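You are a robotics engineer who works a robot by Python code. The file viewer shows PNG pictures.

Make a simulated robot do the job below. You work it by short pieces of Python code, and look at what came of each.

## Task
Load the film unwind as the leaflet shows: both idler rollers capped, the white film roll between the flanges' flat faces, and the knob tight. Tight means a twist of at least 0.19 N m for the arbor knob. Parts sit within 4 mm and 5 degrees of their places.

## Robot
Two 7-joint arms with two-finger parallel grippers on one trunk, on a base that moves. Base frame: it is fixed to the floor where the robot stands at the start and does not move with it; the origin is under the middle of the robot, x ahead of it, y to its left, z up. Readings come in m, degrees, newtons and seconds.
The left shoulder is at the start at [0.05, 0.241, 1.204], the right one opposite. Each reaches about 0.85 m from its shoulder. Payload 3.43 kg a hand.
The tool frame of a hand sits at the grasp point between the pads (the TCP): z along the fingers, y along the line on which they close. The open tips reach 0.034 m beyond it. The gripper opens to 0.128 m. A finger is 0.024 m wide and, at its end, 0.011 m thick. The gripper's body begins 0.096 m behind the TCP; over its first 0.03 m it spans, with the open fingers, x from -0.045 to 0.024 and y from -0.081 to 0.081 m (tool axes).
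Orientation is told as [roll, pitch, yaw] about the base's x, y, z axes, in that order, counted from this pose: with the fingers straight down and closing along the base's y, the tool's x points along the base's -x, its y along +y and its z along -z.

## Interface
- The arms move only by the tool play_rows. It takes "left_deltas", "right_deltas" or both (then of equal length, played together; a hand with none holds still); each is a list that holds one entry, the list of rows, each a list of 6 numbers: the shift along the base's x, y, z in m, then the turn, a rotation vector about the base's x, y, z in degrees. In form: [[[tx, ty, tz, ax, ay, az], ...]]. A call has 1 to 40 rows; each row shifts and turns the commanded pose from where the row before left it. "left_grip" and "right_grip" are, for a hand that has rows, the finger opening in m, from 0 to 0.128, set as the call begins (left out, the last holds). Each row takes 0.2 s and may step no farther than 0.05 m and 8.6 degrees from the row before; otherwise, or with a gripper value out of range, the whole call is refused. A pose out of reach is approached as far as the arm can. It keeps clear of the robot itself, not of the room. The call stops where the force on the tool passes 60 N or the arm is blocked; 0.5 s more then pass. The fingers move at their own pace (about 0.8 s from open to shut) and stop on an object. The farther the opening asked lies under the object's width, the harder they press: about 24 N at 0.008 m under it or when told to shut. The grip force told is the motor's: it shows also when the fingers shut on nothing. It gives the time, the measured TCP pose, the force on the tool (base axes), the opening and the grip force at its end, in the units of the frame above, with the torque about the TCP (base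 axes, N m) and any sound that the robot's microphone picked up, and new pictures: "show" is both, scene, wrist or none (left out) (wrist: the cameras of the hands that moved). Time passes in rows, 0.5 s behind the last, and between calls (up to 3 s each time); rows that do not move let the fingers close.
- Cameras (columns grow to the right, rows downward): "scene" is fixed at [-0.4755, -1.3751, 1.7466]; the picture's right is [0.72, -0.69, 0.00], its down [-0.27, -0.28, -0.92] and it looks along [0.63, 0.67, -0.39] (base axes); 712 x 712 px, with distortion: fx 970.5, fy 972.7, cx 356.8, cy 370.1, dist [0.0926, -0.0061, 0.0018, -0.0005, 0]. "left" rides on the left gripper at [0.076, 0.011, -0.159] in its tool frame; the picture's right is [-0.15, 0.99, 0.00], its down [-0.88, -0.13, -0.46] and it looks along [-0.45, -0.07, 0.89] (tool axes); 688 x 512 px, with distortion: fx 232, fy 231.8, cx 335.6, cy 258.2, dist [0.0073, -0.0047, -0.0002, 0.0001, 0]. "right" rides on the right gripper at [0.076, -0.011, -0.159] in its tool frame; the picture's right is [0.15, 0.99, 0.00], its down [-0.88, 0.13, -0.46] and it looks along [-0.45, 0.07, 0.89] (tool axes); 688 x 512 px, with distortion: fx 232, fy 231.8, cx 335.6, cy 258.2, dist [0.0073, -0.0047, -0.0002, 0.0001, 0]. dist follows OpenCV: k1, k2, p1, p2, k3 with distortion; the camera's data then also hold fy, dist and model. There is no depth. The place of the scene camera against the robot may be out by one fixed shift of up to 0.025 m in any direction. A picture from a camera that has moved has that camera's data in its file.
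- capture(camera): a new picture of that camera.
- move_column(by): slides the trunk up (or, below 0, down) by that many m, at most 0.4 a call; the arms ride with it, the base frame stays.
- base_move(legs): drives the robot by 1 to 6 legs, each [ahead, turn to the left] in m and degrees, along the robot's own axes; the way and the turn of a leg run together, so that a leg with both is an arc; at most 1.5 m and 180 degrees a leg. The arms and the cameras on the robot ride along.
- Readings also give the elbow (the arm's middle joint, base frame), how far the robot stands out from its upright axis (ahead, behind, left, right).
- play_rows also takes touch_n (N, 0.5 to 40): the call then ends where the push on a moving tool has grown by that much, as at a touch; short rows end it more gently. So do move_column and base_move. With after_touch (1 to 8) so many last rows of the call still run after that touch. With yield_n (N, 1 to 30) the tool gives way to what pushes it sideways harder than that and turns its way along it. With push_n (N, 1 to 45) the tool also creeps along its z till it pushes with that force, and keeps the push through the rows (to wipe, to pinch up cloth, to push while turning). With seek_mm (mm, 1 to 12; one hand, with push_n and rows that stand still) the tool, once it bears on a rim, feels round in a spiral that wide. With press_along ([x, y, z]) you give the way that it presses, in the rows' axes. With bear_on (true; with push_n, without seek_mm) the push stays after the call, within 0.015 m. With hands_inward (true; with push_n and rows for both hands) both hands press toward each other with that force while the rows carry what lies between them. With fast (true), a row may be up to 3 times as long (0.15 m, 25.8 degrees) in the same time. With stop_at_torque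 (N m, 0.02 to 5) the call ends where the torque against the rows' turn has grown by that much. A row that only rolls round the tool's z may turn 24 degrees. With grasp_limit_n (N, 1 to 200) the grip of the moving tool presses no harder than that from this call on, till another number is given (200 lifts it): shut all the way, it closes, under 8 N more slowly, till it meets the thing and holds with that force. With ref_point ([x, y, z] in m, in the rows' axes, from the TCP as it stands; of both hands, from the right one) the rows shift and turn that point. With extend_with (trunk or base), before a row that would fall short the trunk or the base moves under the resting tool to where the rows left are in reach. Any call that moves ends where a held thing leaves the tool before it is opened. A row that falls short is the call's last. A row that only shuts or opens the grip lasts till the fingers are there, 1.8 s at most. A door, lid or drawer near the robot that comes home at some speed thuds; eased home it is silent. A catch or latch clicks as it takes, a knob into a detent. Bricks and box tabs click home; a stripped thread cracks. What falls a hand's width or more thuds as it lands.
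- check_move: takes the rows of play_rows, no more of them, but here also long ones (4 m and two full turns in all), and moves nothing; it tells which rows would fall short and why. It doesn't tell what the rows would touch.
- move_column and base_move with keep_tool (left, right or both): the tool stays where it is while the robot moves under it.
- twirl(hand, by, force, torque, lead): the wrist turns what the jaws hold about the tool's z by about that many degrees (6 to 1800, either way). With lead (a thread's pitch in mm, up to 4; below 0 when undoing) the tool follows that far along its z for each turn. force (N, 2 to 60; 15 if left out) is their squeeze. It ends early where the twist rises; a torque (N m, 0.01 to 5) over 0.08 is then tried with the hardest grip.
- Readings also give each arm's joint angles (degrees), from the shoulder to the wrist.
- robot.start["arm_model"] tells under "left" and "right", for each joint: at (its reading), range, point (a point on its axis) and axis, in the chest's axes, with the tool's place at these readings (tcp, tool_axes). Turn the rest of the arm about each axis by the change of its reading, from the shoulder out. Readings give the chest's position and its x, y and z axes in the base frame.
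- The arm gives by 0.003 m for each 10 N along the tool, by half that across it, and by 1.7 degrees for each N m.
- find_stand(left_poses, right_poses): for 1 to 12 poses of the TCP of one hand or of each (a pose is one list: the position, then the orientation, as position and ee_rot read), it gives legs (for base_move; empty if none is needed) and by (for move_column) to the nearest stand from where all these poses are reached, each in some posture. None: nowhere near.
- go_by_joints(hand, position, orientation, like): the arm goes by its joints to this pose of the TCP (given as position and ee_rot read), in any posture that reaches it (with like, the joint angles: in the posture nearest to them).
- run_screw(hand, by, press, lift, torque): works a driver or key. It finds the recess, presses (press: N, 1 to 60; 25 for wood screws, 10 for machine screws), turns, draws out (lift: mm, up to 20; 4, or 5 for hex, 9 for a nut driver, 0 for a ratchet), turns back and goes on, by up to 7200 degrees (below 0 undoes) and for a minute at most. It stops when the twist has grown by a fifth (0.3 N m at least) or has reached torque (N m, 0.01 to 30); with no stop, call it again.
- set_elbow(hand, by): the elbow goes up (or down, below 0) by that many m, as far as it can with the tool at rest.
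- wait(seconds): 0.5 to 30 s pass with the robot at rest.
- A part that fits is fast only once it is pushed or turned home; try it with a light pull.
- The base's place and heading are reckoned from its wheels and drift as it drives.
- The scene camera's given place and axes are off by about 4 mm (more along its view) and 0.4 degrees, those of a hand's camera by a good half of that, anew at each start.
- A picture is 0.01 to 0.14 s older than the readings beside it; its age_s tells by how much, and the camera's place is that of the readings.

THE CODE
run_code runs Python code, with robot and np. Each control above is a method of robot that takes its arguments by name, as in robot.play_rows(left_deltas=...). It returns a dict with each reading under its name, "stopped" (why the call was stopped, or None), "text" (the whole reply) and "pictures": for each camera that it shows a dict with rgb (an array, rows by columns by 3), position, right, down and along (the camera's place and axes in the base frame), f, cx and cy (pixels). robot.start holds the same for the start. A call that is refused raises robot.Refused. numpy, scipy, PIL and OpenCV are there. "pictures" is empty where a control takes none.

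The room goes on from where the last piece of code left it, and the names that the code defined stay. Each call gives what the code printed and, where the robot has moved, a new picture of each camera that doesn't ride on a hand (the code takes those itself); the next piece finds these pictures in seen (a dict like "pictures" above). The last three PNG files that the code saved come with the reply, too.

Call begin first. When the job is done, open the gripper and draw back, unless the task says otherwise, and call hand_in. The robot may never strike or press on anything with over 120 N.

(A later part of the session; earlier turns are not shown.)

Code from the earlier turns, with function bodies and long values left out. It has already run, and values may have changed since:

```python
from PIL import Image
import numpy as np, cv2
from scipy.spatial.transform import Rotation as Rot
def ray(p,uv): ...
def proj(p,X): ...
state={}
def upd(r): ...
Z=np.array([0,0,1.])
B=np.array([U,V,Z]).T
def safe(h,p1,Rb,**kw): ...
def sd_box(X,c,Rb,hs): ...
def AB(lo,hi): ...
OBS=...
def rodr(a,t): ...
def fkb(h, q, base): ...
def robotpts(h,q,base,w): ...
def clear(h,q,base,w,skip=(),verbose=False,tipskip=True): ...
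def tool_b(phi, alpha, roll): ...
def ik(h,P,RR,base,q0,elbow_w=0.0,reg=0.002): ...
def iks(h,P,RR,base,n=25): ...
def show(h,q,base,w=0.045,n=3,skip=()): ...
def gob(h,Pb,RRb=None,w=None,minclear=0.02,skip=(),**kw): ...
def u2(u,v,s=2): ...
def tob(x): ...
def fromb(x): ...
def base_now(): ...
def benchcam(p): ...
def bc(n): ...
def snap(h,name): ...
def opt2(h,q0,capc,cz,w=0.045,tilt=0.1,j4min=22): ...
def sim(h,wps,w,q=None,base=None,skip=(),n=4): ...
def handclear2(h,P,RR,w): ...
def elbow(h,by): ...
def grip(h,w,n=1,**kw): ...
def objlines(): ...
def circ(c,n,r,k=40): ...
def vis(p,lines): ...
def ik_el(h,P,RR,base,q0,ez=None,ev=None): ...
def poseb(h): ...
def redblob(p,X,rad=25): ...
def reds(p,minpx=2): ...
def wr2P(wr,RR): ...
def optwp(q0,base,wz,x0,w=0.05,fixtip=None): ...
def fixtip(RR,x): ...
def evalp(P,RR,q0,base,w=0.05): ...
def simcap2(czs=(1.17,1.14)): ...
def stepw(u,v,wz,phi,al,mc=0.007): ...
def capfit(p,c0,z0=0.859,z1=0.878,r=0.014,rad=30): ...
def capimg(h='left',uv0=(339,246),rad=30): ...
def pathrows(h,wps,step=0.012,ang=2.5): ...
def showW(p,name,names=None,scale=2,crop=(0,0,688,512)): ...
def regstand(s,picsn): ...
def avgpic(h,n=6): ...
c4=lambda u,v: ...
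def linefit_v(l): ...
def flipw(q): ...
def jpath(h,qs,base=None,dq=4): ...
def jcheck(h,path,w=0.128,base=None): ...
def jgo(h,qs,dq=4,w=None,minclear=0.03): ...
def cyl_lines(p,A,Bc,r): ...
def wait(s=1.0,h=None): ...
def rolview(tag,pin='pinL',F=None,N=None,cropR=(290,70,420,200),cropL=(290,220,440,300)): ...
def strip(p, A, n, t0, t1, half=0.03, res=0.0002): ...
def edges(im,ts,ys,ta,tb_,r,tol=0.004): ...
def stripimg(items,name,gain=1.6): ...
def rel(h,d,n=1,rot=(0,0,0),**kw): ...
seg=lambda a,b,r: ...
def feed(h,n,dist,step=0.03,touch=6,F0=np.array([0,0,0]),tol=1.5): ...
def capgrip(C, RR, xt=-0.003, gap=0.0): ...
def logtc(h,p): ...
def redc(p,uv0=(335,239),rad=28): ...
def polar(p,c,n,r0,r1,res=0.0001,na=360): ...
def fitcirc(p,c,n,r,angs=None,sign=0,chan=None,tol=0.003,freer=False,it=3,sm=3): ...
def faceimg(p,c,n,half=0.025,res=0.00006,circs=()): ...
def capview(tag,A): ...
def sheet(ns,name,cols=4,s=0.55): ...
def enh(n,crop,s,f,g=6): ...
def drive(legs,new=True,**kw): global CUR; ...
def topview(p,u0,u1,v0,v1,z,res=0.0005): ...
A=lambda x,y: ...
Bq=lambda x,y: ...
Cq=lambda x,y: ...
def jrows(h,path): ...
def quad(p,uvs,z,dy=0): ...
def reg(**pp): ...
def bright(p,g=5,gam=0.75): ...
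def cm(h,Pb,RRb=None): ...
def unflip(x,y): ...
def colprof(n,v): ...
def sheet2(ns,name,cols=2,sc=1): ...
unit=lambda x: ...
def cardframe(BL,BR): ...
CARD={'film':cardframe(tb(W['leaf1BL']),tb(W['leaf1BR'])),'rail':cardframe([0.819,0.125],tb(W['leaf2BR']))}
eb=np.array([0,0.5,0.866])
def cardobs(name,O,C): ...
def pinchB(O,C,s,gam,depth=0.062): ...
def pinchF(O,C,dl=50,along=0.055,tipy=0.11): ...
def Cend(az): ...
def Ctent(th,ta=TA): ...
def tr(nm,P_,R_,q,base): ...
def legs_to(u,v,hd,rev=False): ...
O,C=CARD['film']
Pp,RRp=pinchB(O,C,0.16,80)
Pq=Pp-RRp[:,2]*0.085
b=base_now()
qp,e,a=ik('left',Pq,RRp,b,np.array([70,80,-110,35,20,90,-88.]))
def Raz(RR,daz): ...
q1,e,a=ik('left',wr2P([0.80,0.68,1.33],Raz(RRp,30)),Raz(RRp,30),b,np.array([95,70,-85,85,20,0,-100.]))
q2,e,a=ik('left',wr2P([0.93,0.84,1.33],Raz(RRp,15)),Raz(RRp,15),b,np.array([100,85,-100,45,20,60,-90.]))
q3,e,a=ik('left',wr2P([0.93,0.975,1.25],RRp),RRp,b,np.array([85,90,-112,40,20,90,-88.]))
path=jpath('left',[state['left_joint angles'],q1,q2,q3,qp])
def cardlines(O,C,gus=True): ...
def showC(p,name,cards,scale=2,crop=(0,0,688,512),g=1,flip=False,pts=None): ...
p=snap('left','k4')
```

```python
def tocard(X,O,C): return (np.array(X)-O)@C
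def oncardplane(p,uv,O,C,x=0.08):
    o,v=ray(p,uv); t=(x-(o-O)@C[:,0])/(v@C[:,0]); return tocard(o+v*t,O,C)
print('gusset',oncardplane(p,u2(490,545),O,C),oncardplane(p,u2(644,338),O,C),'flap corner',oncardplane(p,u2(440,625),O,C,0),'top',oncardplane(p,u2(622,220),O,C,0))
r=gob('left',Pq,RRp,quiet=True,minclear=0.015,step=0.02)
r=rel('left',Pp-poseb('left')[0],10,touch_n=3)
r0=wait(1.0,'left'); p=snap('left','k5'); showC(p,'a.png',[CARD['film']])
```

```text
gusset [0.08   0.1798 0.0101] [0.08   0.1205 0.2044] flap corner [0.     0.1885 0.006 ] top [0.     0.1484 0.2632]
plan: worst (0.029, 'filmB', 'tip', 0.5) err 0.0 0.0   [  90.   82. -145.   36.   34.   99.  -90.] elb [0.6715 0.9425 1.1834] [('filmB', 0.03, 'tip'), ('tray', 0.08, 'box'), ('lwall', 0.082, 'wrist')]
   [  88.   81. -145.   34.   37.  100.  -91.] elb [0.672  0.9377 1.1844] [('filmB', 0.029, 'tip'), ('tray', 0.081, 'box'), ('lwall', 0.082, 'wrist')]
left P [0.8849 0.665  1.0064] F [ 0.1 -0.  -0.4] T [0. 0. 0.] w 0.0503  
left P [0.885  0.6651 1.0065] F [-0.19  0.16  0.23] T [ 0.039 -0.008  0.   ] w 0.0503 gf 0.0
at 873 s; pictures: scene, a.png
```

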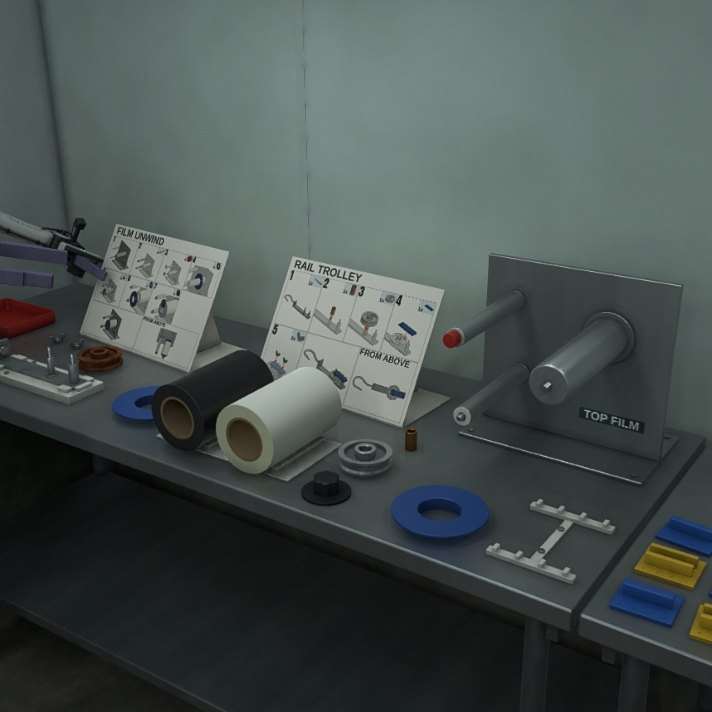

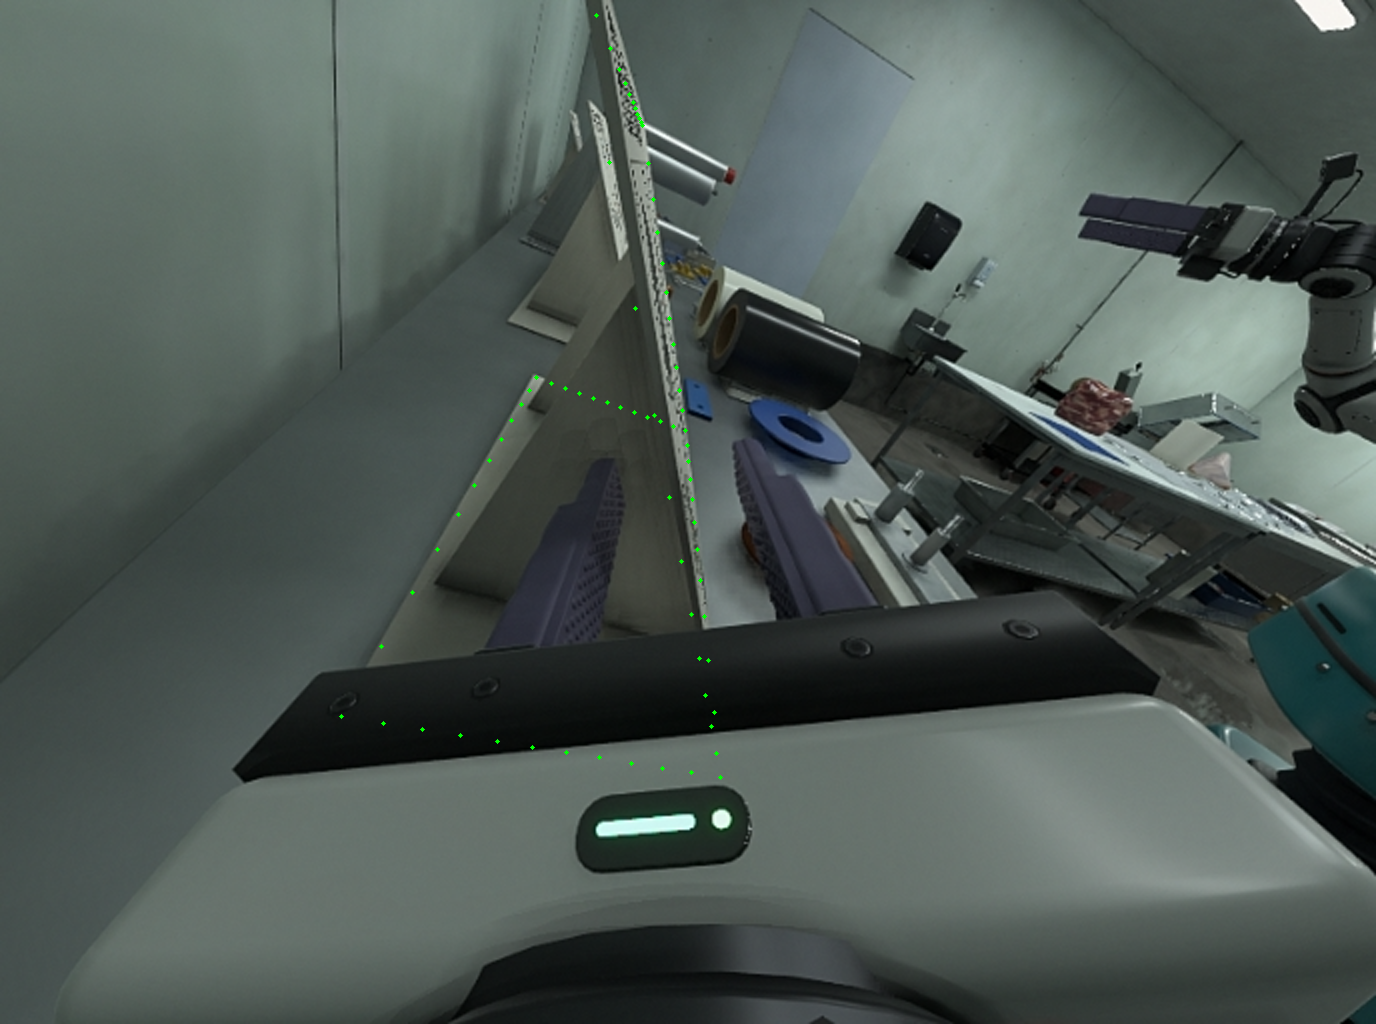

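```python
r=grip('left',0.0,n=6,quiet=True); r=wait(1.0,'left')
def attach(O,C,h='left'):
    P_,R_=poseb(h); return R_.T@(O-P_),R_.T@C
def held(P_=None,R_=None,h='left'):
    if P_ is None: P_,R_=poseb(h)
    return P_+R_@HOLD[0],R_@HOLD[1]
HOLD=attach(O,C); HOME={k:(v[0].copy(),v[1].copy()) for k,v in CARD.items()}
r=rel('left',[0,0,0.015],5); r=wait(1.5,'left')
p=snap('left','k6'); showC(p,'a.png',[held()])
```

```text
left P [0.886  0.6647 1.0073] F [0.33 0.1  2.73] T [-0.001  0.041 -0.03 ] w 0.0027 gf 24.3 
left P [0.8846 0.6644 1.021 ] F [-0.3  0.1 -1.8] T [ 0.53 -0.02 -0.02] w 0.0027  
left P [0.8848 0.6644 1.0211] F [-0.12  0.2  -2.71] T [ 0.506 -0.028 -0.01 ] w 0.0027 gf 23.6
at 880 s; pictures: scene, a.png
```

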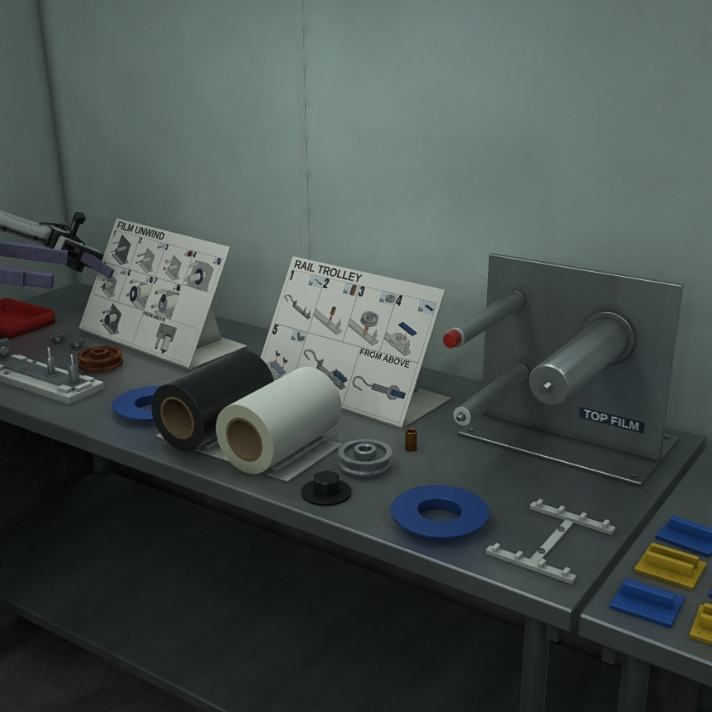

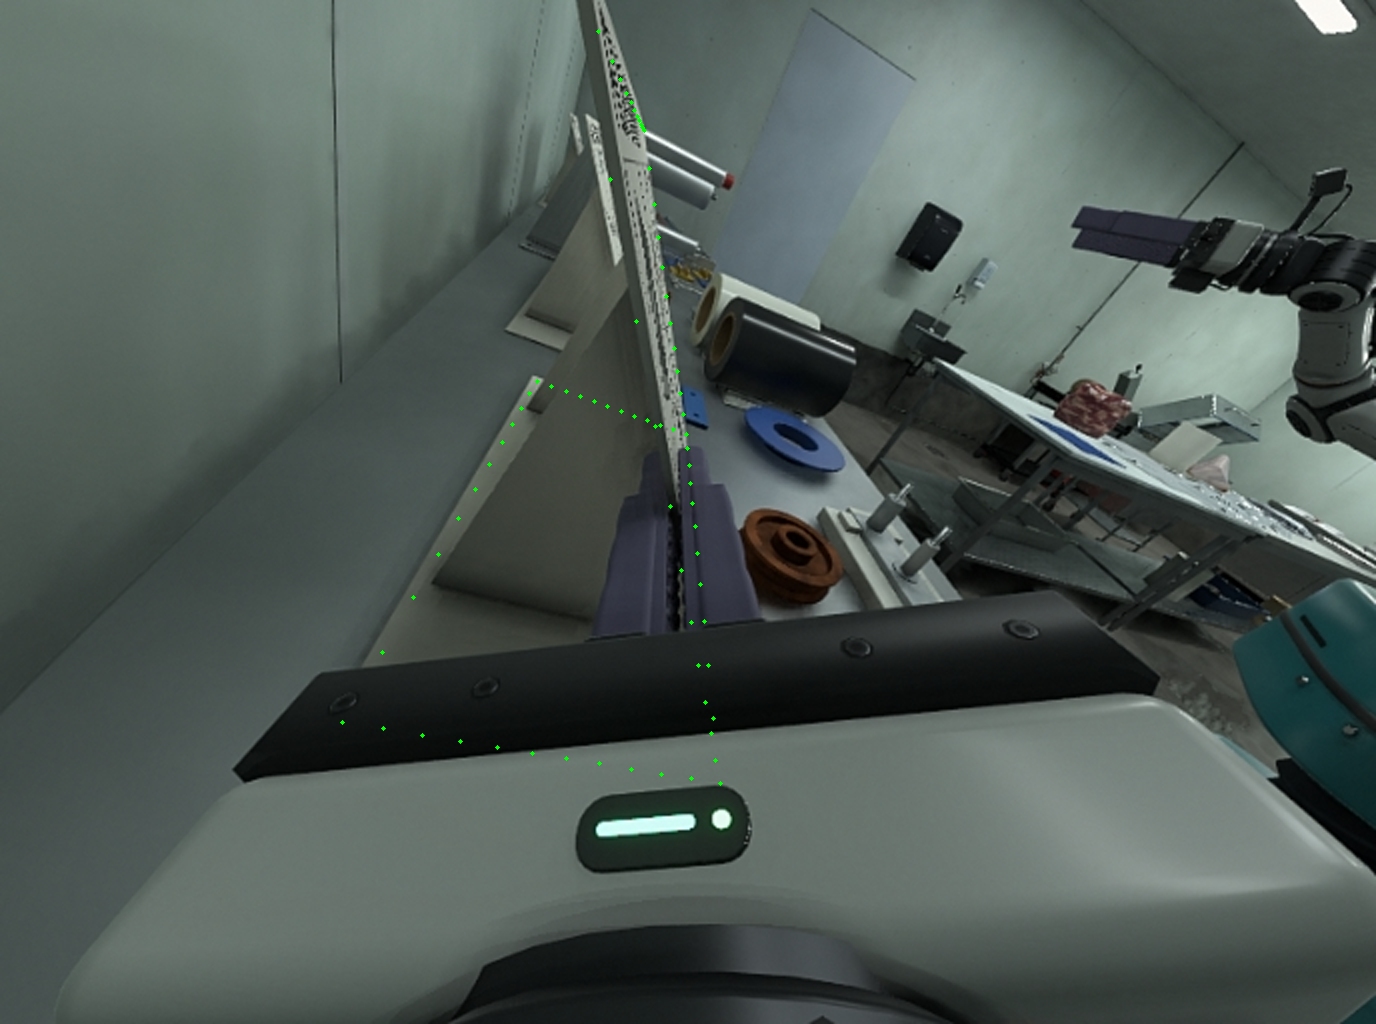

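```python
for k in ('filmB','filmF'): OBS.pop(k,None)
_g=np.linspace(0,1,9); CP=np.array([[0.42*a,0,0]+0.3*c*eb for a in _g for c in _g]+[[0.42*a,0.19*c,0] for a in _g for c in _g[::2]])
def cclear(O,C,base=None,skip=()):
    base=base or base_now(); X=O+CP@C.T; o={n:f(X).min() for n,f in OBS.items() if n not in skip}
    Xr=(X-[base[0],base[1],0])@rodr(Z,np.radians(base[2])); o['body']=sd_box(Xr,*AB([-0.28,-0.25,0],[0.16,0.25,base[3]+0.25])).min()
    Y=robotpts('right',np.array(state['right_joint angles']),base,0.128)[0]; o['rarm']=(np.linalg.norm(X[:,None]-Y[None,:,:3],axis=2)-Y[None,:,3]).min()
    return [(n,round(float(o[n]),3)) for n in sorted(o,key=o.get)[:3]]
r=gob('left',poseb('left')[0]+[0.01,0,0.11],quiet=True,step=0.02,minclear=0.04)
r=gob('left',poseb('left')[0]+[0.0,0,0.11],quiet=True,step=0.02,minclear=0.04)
r=wait(0.5,'left'); p=snap('left','k7'); showC(p,'a.png',[held()])
def simdrive(legs,n=6):
    b=np.array(base_now()); ql=np.array(state['left_joint angles']); qr=np.array(state['right_joint angles'])
    for d,a in legs:
        for i in range(n):
            hm=np.radians(b[2]+a/n/2); b=b+[d/n*np.cos(hm),d/n*np.sin(hm),a/n,0]; P_,R_=fkb('left',ql,tuple(b))[:2]
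            ol=clear('left',ql,tuple(b),0.01); orr=clear('right',qr,tuple(b),0.128); kl=min(ol,key=lambda n:ol[n][0]); kr=min(orr,key=lambda n:orr[n][0])
            print(np.round(b[:3],2),cclear(*held(P_,R_),tuple(b))[:2] if HOLD is not None else '','L',kl,round(ol[kl][0],2),'R',kr,round(orr[kr][0],2))
simdrive([[0,-35],[0.25,-30],[0.35,0]],4)
```

```text
plan: worst (0.065, 'lwall', 'elbow', 0.88) err 0.0 0.0   [ 114.   92. -118.   58.   -7.   79.  -62.] elb [0.6488 0.9821 1.1898] [('lwall', 0.065, 'elbow'), ('wall', 0.165, 'body'), ('strap', 0.187, 'upper')]
   [ 112.   93. -118.   59.   -5.   78.  -64.] elb [0.648  0.9834 1.1964] [('lwall', 0.063, 'elbow'), ('wall', 0.167, 'body'), ('tray', 0.193, 'body')]
plan: worst (0.063, 'lwall', 'elbow', 0.5) err 0.0 0.0   [ 122.   91. -105.   57.  -21.   83.  -44.] elb [0.6529 0.9759 1.2074] [('lwall', 0.069, 'elbow'), ('wall', 0.166, 'body'), ('strap', 0.196, 'upper')]
   [ 119.   91. -102.   56.  -21.   83.  -44.] elb [0.6534 0.9751 1.2083] [('lwall', 0.069, 'elbow'), ('wall', 0.165, 'body'), ('strap', 0.196, 'upper')]
left P [0.8955 0.6644 1.2407] F [-0.12  0.24 -2.95] T [ 0.534 -0.085  0.02 ] w 0.0027 gf 24.3 
[  0.16   0.71 -63.84] [('railB', 0.062), ('black', 0.159)] L lwall 0.15 R black 0.33
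[  0.16   0.71 -72.59] [('black', 0.096), ('railB', 0.104)] L wall 0.16 R black 0.39
[  0.16   0.71 -81.34] [('black', 0.083), ('white', 0.116)] L wall 0.18 R lwall 0.42
[  0.16   0.71 -90.09] [('black', 0.084), ('white', 0.087)] L strap 0.19 R lwall 0.39
[  0.16   0.65 -97.59] [('black', 0.083), ('white', 0.083)] L railB 0.18 R lwall 0.42
[   0.15    0.59 -105.09] [('black', 0.083), ('white', 0.083)] L strap 0.18 R lwall 0.45
[   0.13    0.53 -112.59] [('white', 0.083), ('black', 0.093)] L white 0.19 R lwall 0.47
[   0.1     0.47 -120.09] [('white', 0.124), ('black', 0.177)] L black 0.15 R lwall 0.46
[   0.06    0.4  -120.09] [('white', 0.17), ('knob', 0.225)] L black 0.13 R lwall 0.54
[   0.01    0.32 -120.09] [('white', 0.226), ('table', 0.248)] L black 0.14 R lwall 0.61
[  -0.03    0.25 -120.09] [('table', 0.265), ('white', 0.294)] L white 0.15 R cut 0.68
[  -0.08    0.17 -120.09] [('table', 0.288), ('body', 0.353)] L white 0.16 R cut 0.61
at 884 s; pictures: scene, a.png
```

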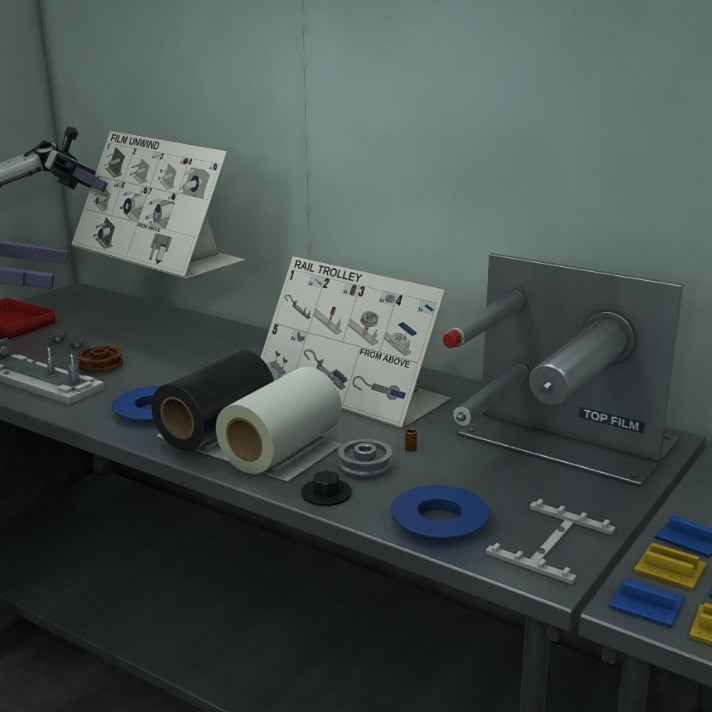

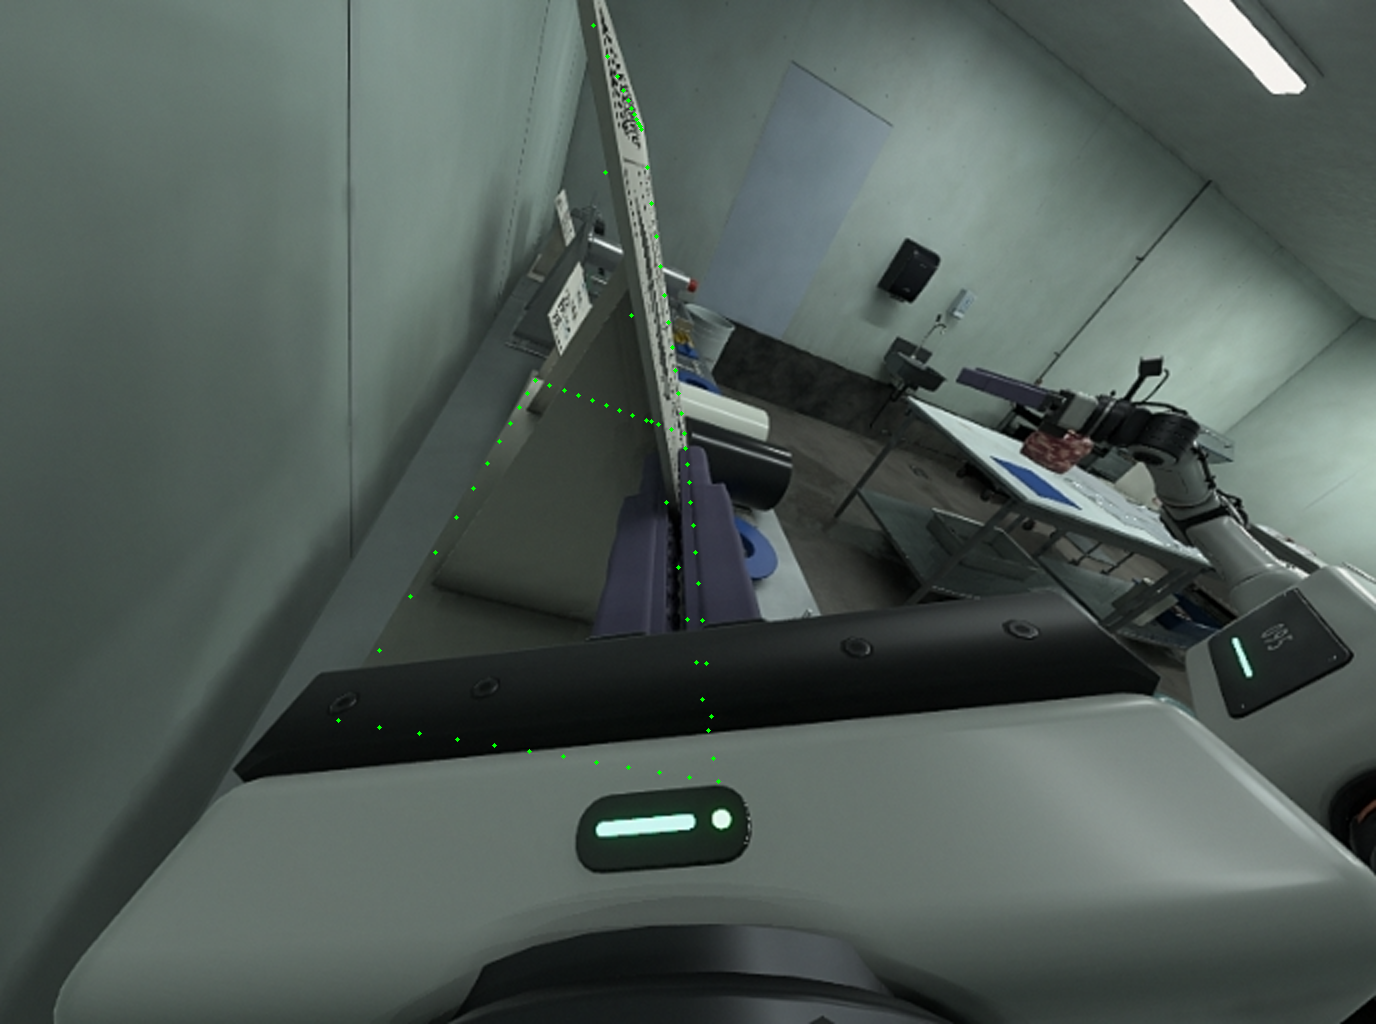

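```python
lg=[[0,-40],[0.3,-18],[0.35,-15]]; simdrive(lg,3)
r=drive(lg); r=wait(0.5,'left'); p=snap('left','k8'); showC(p,'a.png',[held()],scale=1)
```

```text
[  0.16   0.71 -68.42] [('railB', 0.085), ('black', 0.123)] L wall 0.16 R black 0.36
[  0.16   0.71 -81.76] [('black', 0.083), ('white', 0.113)] L wall 0.18 R lwall 0.42
[  0.16   0.71 -95.09] [('white', 0.084), ('black', 0.084)] L strap 0.19 R lwall 0.36
[   0.15    0.61 -101.09] [('black', 0.083), ('white', 0.083)] L railB 0.17 R lwall 0.44
[   0.13    0.52 -107.09] [('white', 0.083), ('black', 0.085)] L strap 0.18 R lwall 0.51
[   0.09    0.42 -113.09] [('white', 0.094), ('black', 0.159)] L black 0.16 R lwall 0.58
[   0.04    0.32 -118.09] [('white', 0.189), ('knob', 0.233)] L black 0.13 R strap 0.63
[  -0.02    0.22 -123.09] [('table', 0.279), ('knob', 0.331)] L white 0.15 R strap 0.68
[  -0.09    0.12 -128.09] [('body', 0.353), ('table', 0.371)] L white 0.22 R cut 0.6
stand 28 [  -0.0833    0.1337 -128.1491    1.2056] None  [0.596, 0.28, 0.793, 0.587]
left P [ 0.0839 -0.5806  1.2411] F [ 0.17  0.18 -2.53] T [ 0.098 -0.492  0.01 ] w 0.0027 gf 23.8
at 891 s; pictures: scene, a.png
```

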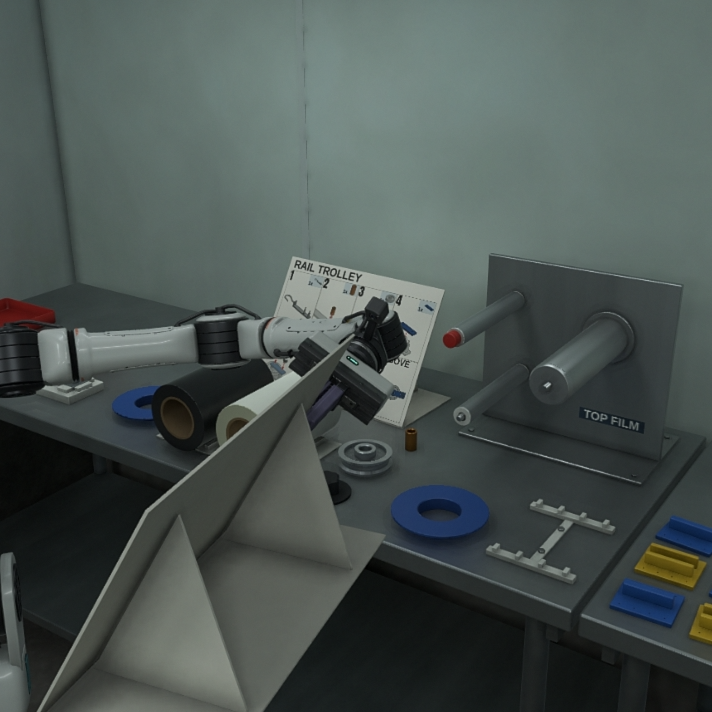

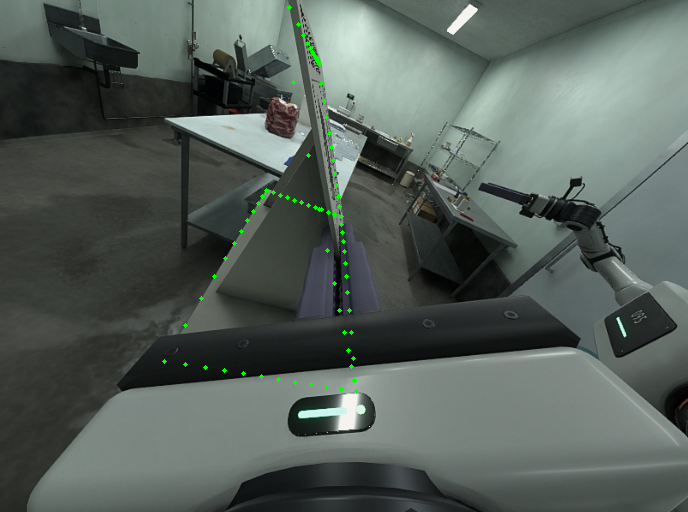

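```python
r=drive([[0,-25]])
def rb(x,y,z,base=None):
    b=base or base_now(); return rodr(Z,np.radians(b[2]))@np.array([x,y,z])+[b[0],b[1],0]
def hand4(O,C): # hand pose that puts the held card at O,C
    R_=C@HOLD[1].T; return O-R_@HOLD[0],R_
def simc(wps,q=None,base=None,n=5,skip=(),w=0.01):
    q=np.array(state['left_joint angles']) if q is None else np.array(q,float); base=base or base_now(); P0,Ra=fkb('left',q,base)[:2]
    for Pb,RRb in wps:
        rv=Rot.from_matrix(RRb@Ra.T).as_rotvec(); wc=('',9); wa=('',9); we=0
        for t in np.linspace(0,1,n+1)[1:]:
            P_=P0+(np.array(Pb)-P0)*t; R_=Rot.from_rotvec(rv*t).as_matrix()@Ra; q,e,a=ik('left',P_,R_,base,q); we=max(we,e)
            if HOLD is not None:
                c=cclear(*held(P_,R_),base,skip)[0]; wc=min(wc,c,key=lambda x:x[1])
            o=clear('left',q,base,w,skip); k=min(o,key=lambda n:o[n][0]); wa=min(wa,(k,round(float(o[k][0]),3)),key=lambda x:x[1])
        print(np.round(Pb,3),'card',wc,'arm',wa,'e',round(we,4),np.round(q),'elb',np.round(fkb('left',q,base)[2][3],2)); P0,Ra=np.array(Pb),RRb
    return q
def chk_wps(h,wps):
    P0,Ra=poseb(h); rows=[]
    for Pb,RRb in wps:
        rows.append([*map(float,B@(np.array(Pb)-P0)),*map(float,B@np.degrees(Rot.from_matrix(RRb@Ra.T).as_rotvec()))]); P0,Ra=np.array(Pb),RRb
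    print(robot.check_move(**{h+'_deltas':[rows]})['text'])
hd=base_now()[2]; P0,R0_=poseb('left'); wr=P0-R0_[:,2]*0.236
Rh=lambda az:hand4(np.zeros(3),Cend(hd+az))[1]
wps=[(wr2P(wr+[0,0,-0.02],Rot.from_rotvec(0.5*Rot.from_matrix(Rh(50)@R0_.T).as_rotvec()).as_matrix()@R0_),Rot.from_rotvec(0.5*Rot.from_matrix(Rh(50)@R0_.T).as_rotvec()).as_matrix()@R0_),
     (rb(0.45,0.6,0.95),Rh(50)),(rb(0.33,0.62,0.8),Rh(110)),(rb(0.12,0.6,0.58),Rh(171))]
simc(wps); chk_wps('left',wps)
```

```text
stand 29 [  -0.0828    0.1336 -152.8301    1.2044] None  [0.596, 0.28, 0.793, 0.586]
[-0.137 -0.604  1.066] card ('body', 0.353) arm ('white', 0.395) e 0.0 [ 115.   92. -103.   57.  -61.   94.  -42.] elb [ 0.11 -0.39  1.2 ]
[-0.209 -0.606  0.95 ] card ('body', 0.357) arm ('white', 0.411) e 0.0 [ 101.   63. -115.   53.  -80.   90.  -22.] elb [-0.03 -0.41  1.23]
[-0.093 -0.569  0.8  ] card ('body', 0.249) arm ('table', 0.423) e 0.0 [  85.   79. -121.   63.  -67.   67.   27.] elb [ 0.05 -0.41  1.19]
[ 0.084 -0.455  0.58 ] card ('floor', 0.189) arm ('table', 0.244) e 0.0 [  22.   71. -112.   54.    8.   27.   20.] elb [ 0.08 -0.38  1.09]
every row is in reach
at 892 s; pictures: scene
```

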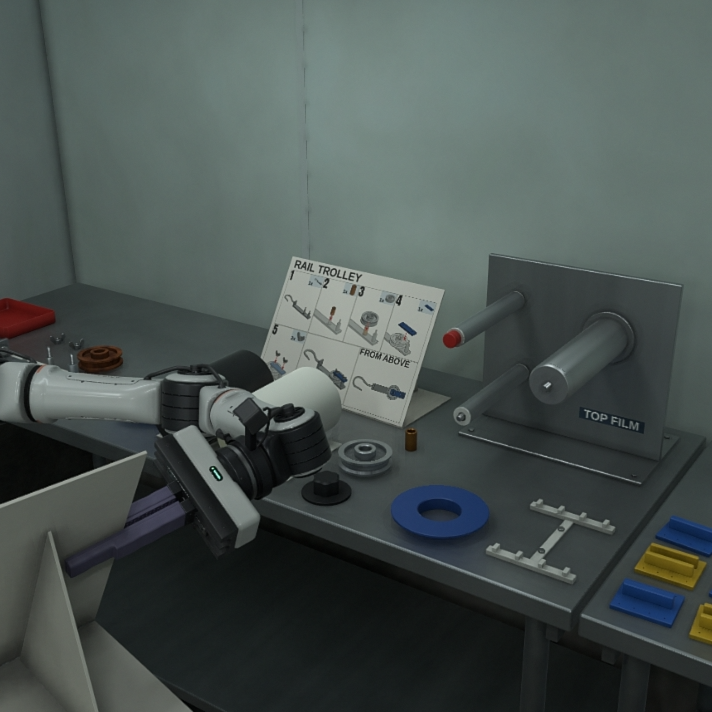

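```python
def runw(wps,h='left',step=0.03,ang=5,**kw):
    for Pb,RRb in wps:
        r=safe(h,fromb(Pb),B@RRb,quiet=True,step=step,ang=ang,**kw); show(h,np.array(state[h+'_joint angles']),base_now(),state[h+'_gripper_width'],n=2)
        if r.get('stopped'): raise RuntimeError('stopped')
    return r
runw(wps); r=wait(0.5,'left'); p=snap('left','k9'); showC(p,'a.png',[held()],scale=2); print(held())
```

```text
[110.  92. -98.  57. -60.  94. -42.] elb [ 0.1139 -0.385   1.2057] [('white', 0.395, 'elbow'), ('table', 0.4, 'elbow')]
   [  99.   64. -112.   53.  -83.   90.  -22.] elb [-0.0322 -0.4131  1.2233] [('white', 0.462, 'upper'), ('black', 0.473, 'upper')]
   [  79.   79. -114.   62.  -69.   68.   27.] elb [ 0.0529 -0.4045  1.1848] [('table', 0.423, 'elbow'), ('white', 0.432, 'elbow')]
   [  18.   70. -108.   53.    5.   28.   22.] elb [ 0.0818 -0.3722  1.0895] [('table', 0.244, 'cam'), ('knob', 0.312, 'wrist')]
left P [ 0.0863 -0.4544  0.5787] F [-0.11 -0.1  -2.92] T [-0.138 -0.021  0.03 ] w 0.0027 gf 24.3 
(array([-0.0387, -0.3418,  0.6079]), array([[ 0.0018,  0.9507,  0.31  ],
       [-0.0003,  0.31  , -0.9507],
       [-1.    ,  0.0016,  0.0009]]))
at 904 s; pictures: scene, a.png
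```

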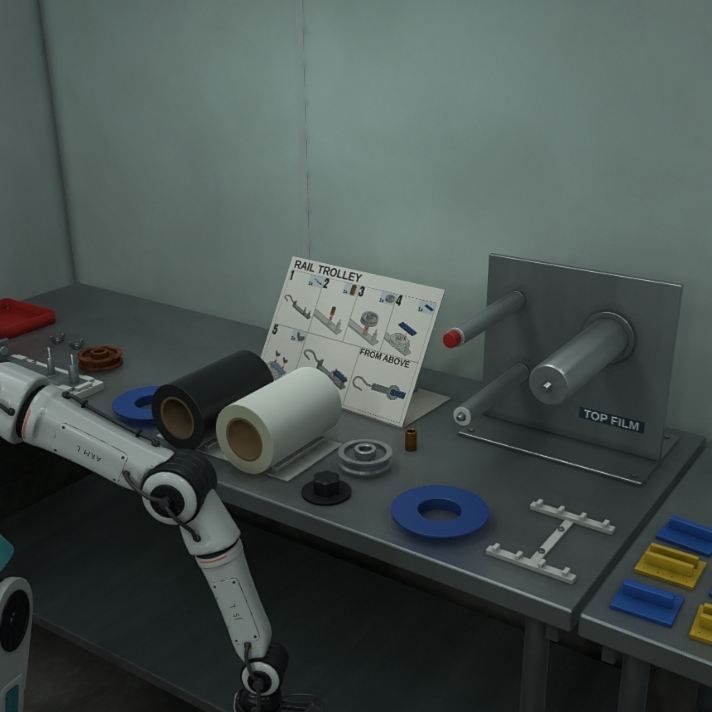

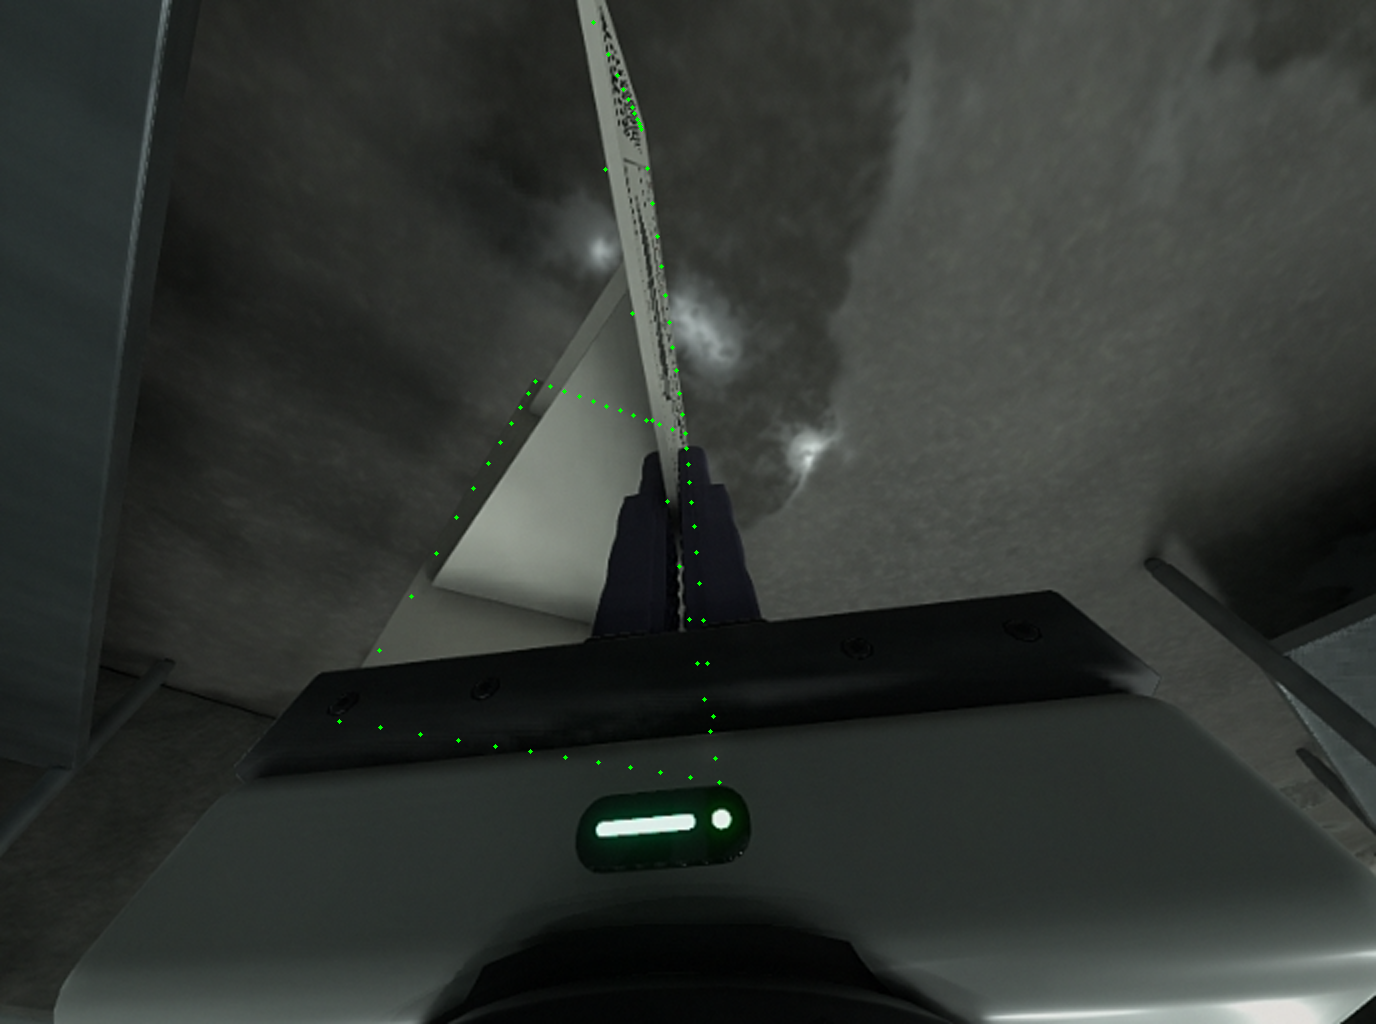

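```python
bz=(0,0,0,0.83)
for az in (0,45,90):
  for alp in (20,):
    RRk=tool_b(az,alp,0); q,e,a=ik('right',wr2P([0.02,-0.44,0.36],RRk),RRk,bz,np.array([-10,25,0,65,30,-30,-80.])); print(az,e,np.round(q),fkb('right',q,bz)[2][[3,5]].round(2).tolist(),fkb('right',q,bz)[0])
print(state['right_joint angles'])
```

```text
0 3.227243485819256e-06 [ -40.   44.  -23.   74.  -12.   -5. -120.] [[-0.08, -0.45, 0.64], [0.02, -0.44, 0.36]] [ 0.1007 -0.44    0.1382]
45 1.9149452702615453e-06 [ -32.   52.  -42.   74.  -26.    4. -135.] [[-0.04, -0.48, 0.65], [0.02, -0.44, 0.36]] [ 0.0771 -0.3829  0.1382]
90 1.293828592522162e-05 [-29.  -4.  49.  74.  34. -72.  25.] [[-0.09, -0.23, 0.55], [0.02, -0.44, 0.36]] [ 0.02   -0.3593  0.1382]
[97.8, 68.9, -74.9, 130.0, 36.8, -63.0, -112.8]
at 904 s; pictures: none, as the robot has not moved
```

```python
for q in ([-28,27,-5,85,40,-30,-95],[-35,30,-5,85,20,-30,-95],[-40,32,-10,85,15,-30,-100]):
    P_,R_,pts,_=fkb('right',np.array(q,float),bz); print(q,P_,R_[:,2],R_[:,0],pts[3],pts[5])
qRp=[-40,32,-10,85,15,-30,-100]
r=jgo('right',[[50,45,-40,118,33,-50,-108],[5,35,-20,100,25,-40,-104],qRp]); print(state['stands out'])
```

```text
[-28, 27, -5, 85, 40, -30, -95] [ 0.2756 -0.3447  0.1801] [ 0.43    0.1421 -0.8916] [-0.016  -0.9862 -0.1648] [-0.0625 -0.3803  0.5761] [ 0.1742 -0.3782  0.3905]
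[-35, 30, -5, 85, 20, -30, -95] [ 0.1993 -0.41    0.1617] [ 0.3191 -0.0623 -0.9457] [ 0.2238 -0.9647  0.1391] [-0.0882 -0.3946  0.5979] [ 0.124  -0.3952  0.3849]
[-40, 32, -10, 85, 15, -30, -100] [ 0.1251 -0.3988  0.1452] [ 0.2066 -0.0661 -0.9762] [ 0.4536 -0.8775  0.1554] [-0.1051 -0.4025  0.6145] [ 0.0764 -0.3831  0.3756]
jplan 36 (0.476, 'floor', 'tip', array([ -40.,   32.,  -10.,   85.,   15.,  -30., -100.]))
   [ -8.  58. -74.  85. -15. -29. -24.] elb [-0.3362  0.5607  1.0285] [('floor', 0.476, 'tip'), ('lwall', 0.482, 'elbow'), ('strap', 0.671, 'upper')]
[0.28, 0.28, 0.728, 0.56]
at 916 s; pictures: scene
```

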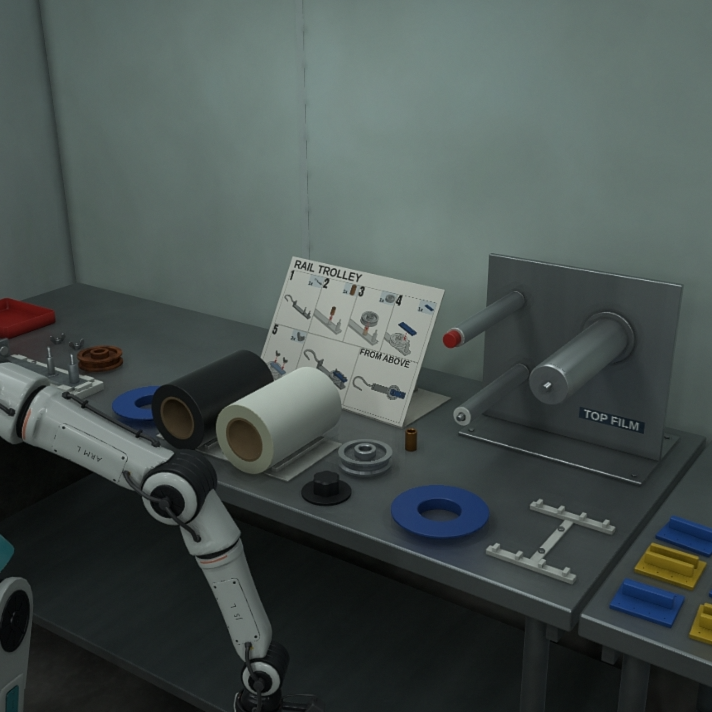

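```python
r=robot.move_column(by=-0.165); upd(r); print(r.get('stopped'),base_now()); r0=wait(0.7,'left'); print(held()[0])
def tor(X,base=None):
    b=base or base_now(); return rodr(Z,np.radians(b[2])).T@(np.array(X)-[b[0],b[1],0])
Oe,Ce=held(); Oe[2]=0.42; print(tor(Oe))
Pf,Rf=pinchF(Oe,Ce,dl=45,along=0.058,tipy=0.10)
for q in iks('left',Pf,Rf,base_now(),14): print(np.round(q),np.round(tor(fkb('left',q,base_now())[2][3]),2))
```

```text
None (-0.08394238698897796, 0.13364578687163312, -152.86314804007952, 1.0416)
left P [ 0.0859 -0.4549  0.4139] F [ 0.04 -0.03 -2.42] T [-0.154 -0.048  0.02 ] w 0.0027 gf 24.3 
[-0.0391 -0.3423  0.4434]
[0.1772 0.444  0.42  ]
[  1.  35. -32.  51.  40. -87.  -7.] [0.07 0.41 0.78]
[ 26.  45. -94.  51.  83. -68.   3.] [0.15 0.44 0.83]
[ 46.   6. 147.  51.  39.  46. 138.] [0.26 0.29 0.82]
[ 11.  42. -61.  51.  61. -79.  -0.] [0.11 0.44 0.81]
[ 23.  45. -89.  51.  80. -70.   3.] [0.14 0.44 0.83]
[ 19.  44. -80.  51.  74. -73.   2.] [0.13 0.44 0.82]
[ 16.  44. -73.  51.  70. -75.   2.] [0.12 0.44 0.82]
at 919 s; pictures: scene
```

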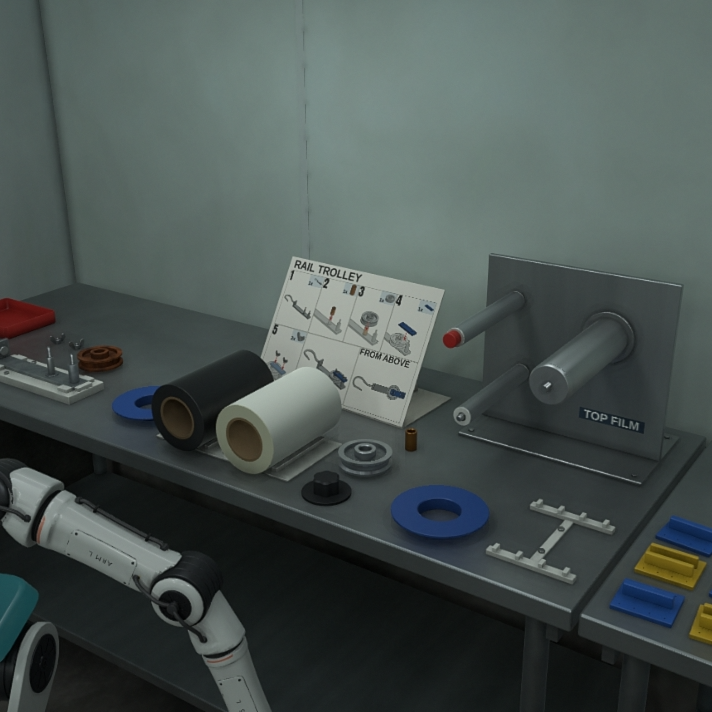

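```python
r=rel('left',[0,0,-0.035],14,touch_n=2.0); r=wait(0.7,'left'); print(held()[0])
```

```text
left p [0.1827, -0.4017, 0.3966] rot [-0.1, -10.2, 150.3] F [-0.1, 0.9, -2.2] T [-0.17, -0.07, -0.02] w 0.0027 gf 23.6 J [16.9, 65.8, -108.4, 45.7, 9.4, 30.6, 19.8]
STOPPED stopped in row 8 (left hand): the force on the tool changed by as much as was asked; the commanded pose now lies on the row's line, as far along as the tool got
  | left joints allow a turn about the tool's z of: [210.0, -170.0] | stops so far: 2 | stopped in row 8 (left hand): the force on the tool changed by as much as was asked; the commanded pose now lies on the row's line, as far along as the tool got
left P [ 0.0878 -0.4564  0.3966] F [ 0.1  0.9 -2.2] T [-0.18 -0.03 -0.02] w 0.0027  stopped in row 8 (left hand): the force on the tool changed by as much as was asked; the commanded pose now lies on the row's line, as far along as the tool got
left P [ 0.0876 -0.4565  0.3966] F [-0.06  0.2  -2.28] T [-0.232 -0.031 -0.04 ] w 0.0027 gf 24.0 
[-0.0374 -0.3439  0.4261]
at 922 s; pictures: scene
```

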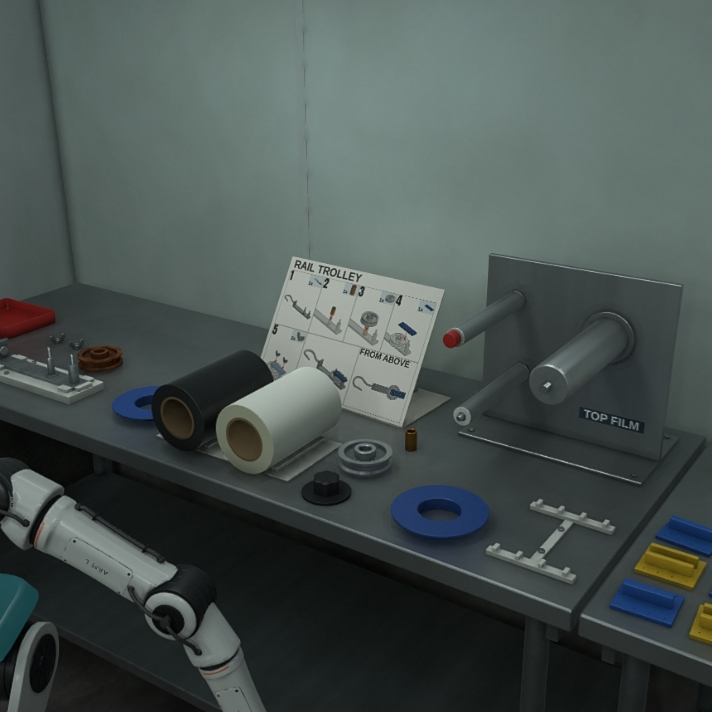

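```python
r=rel('left',[0,0,-0.0025],3); r=wait(0.7,'left')
Fz=(B.T@np.array(r['left_mean force']))[2]
if Fz<-1.0: r=rel('left',[0,0,-0.0015],2); r=wait(0.7,'left')
Oe,Ce=held(); r=grip('left',0.04,n=5,quiet=True); r=wait(0.7,'left')
p=snap('left','k10'); showC(p,'a.png',[(Oe,Ce)],scale=2,g=1.5)
```

```text
left P [ 0.0877 -0.4563  0.3964] F [-1.4  1.8  3.2] T [-0.24 -0.19  0.08] w 0.0027  
left P [ 0.0877 -0.4561  0.3963] F [-1.33  1.68  4.29] T [-0.187 -0.154  0.02 ] w 0.0027 gf 23.9 
left P [ 0.0862 -0.455   0.3962] F [ 0.15 -0.04  0.07] T [-0.022 -0.006  0.   ] w 0.0398 gf 0.1
at 926 s; pictures: scene, a.png
```

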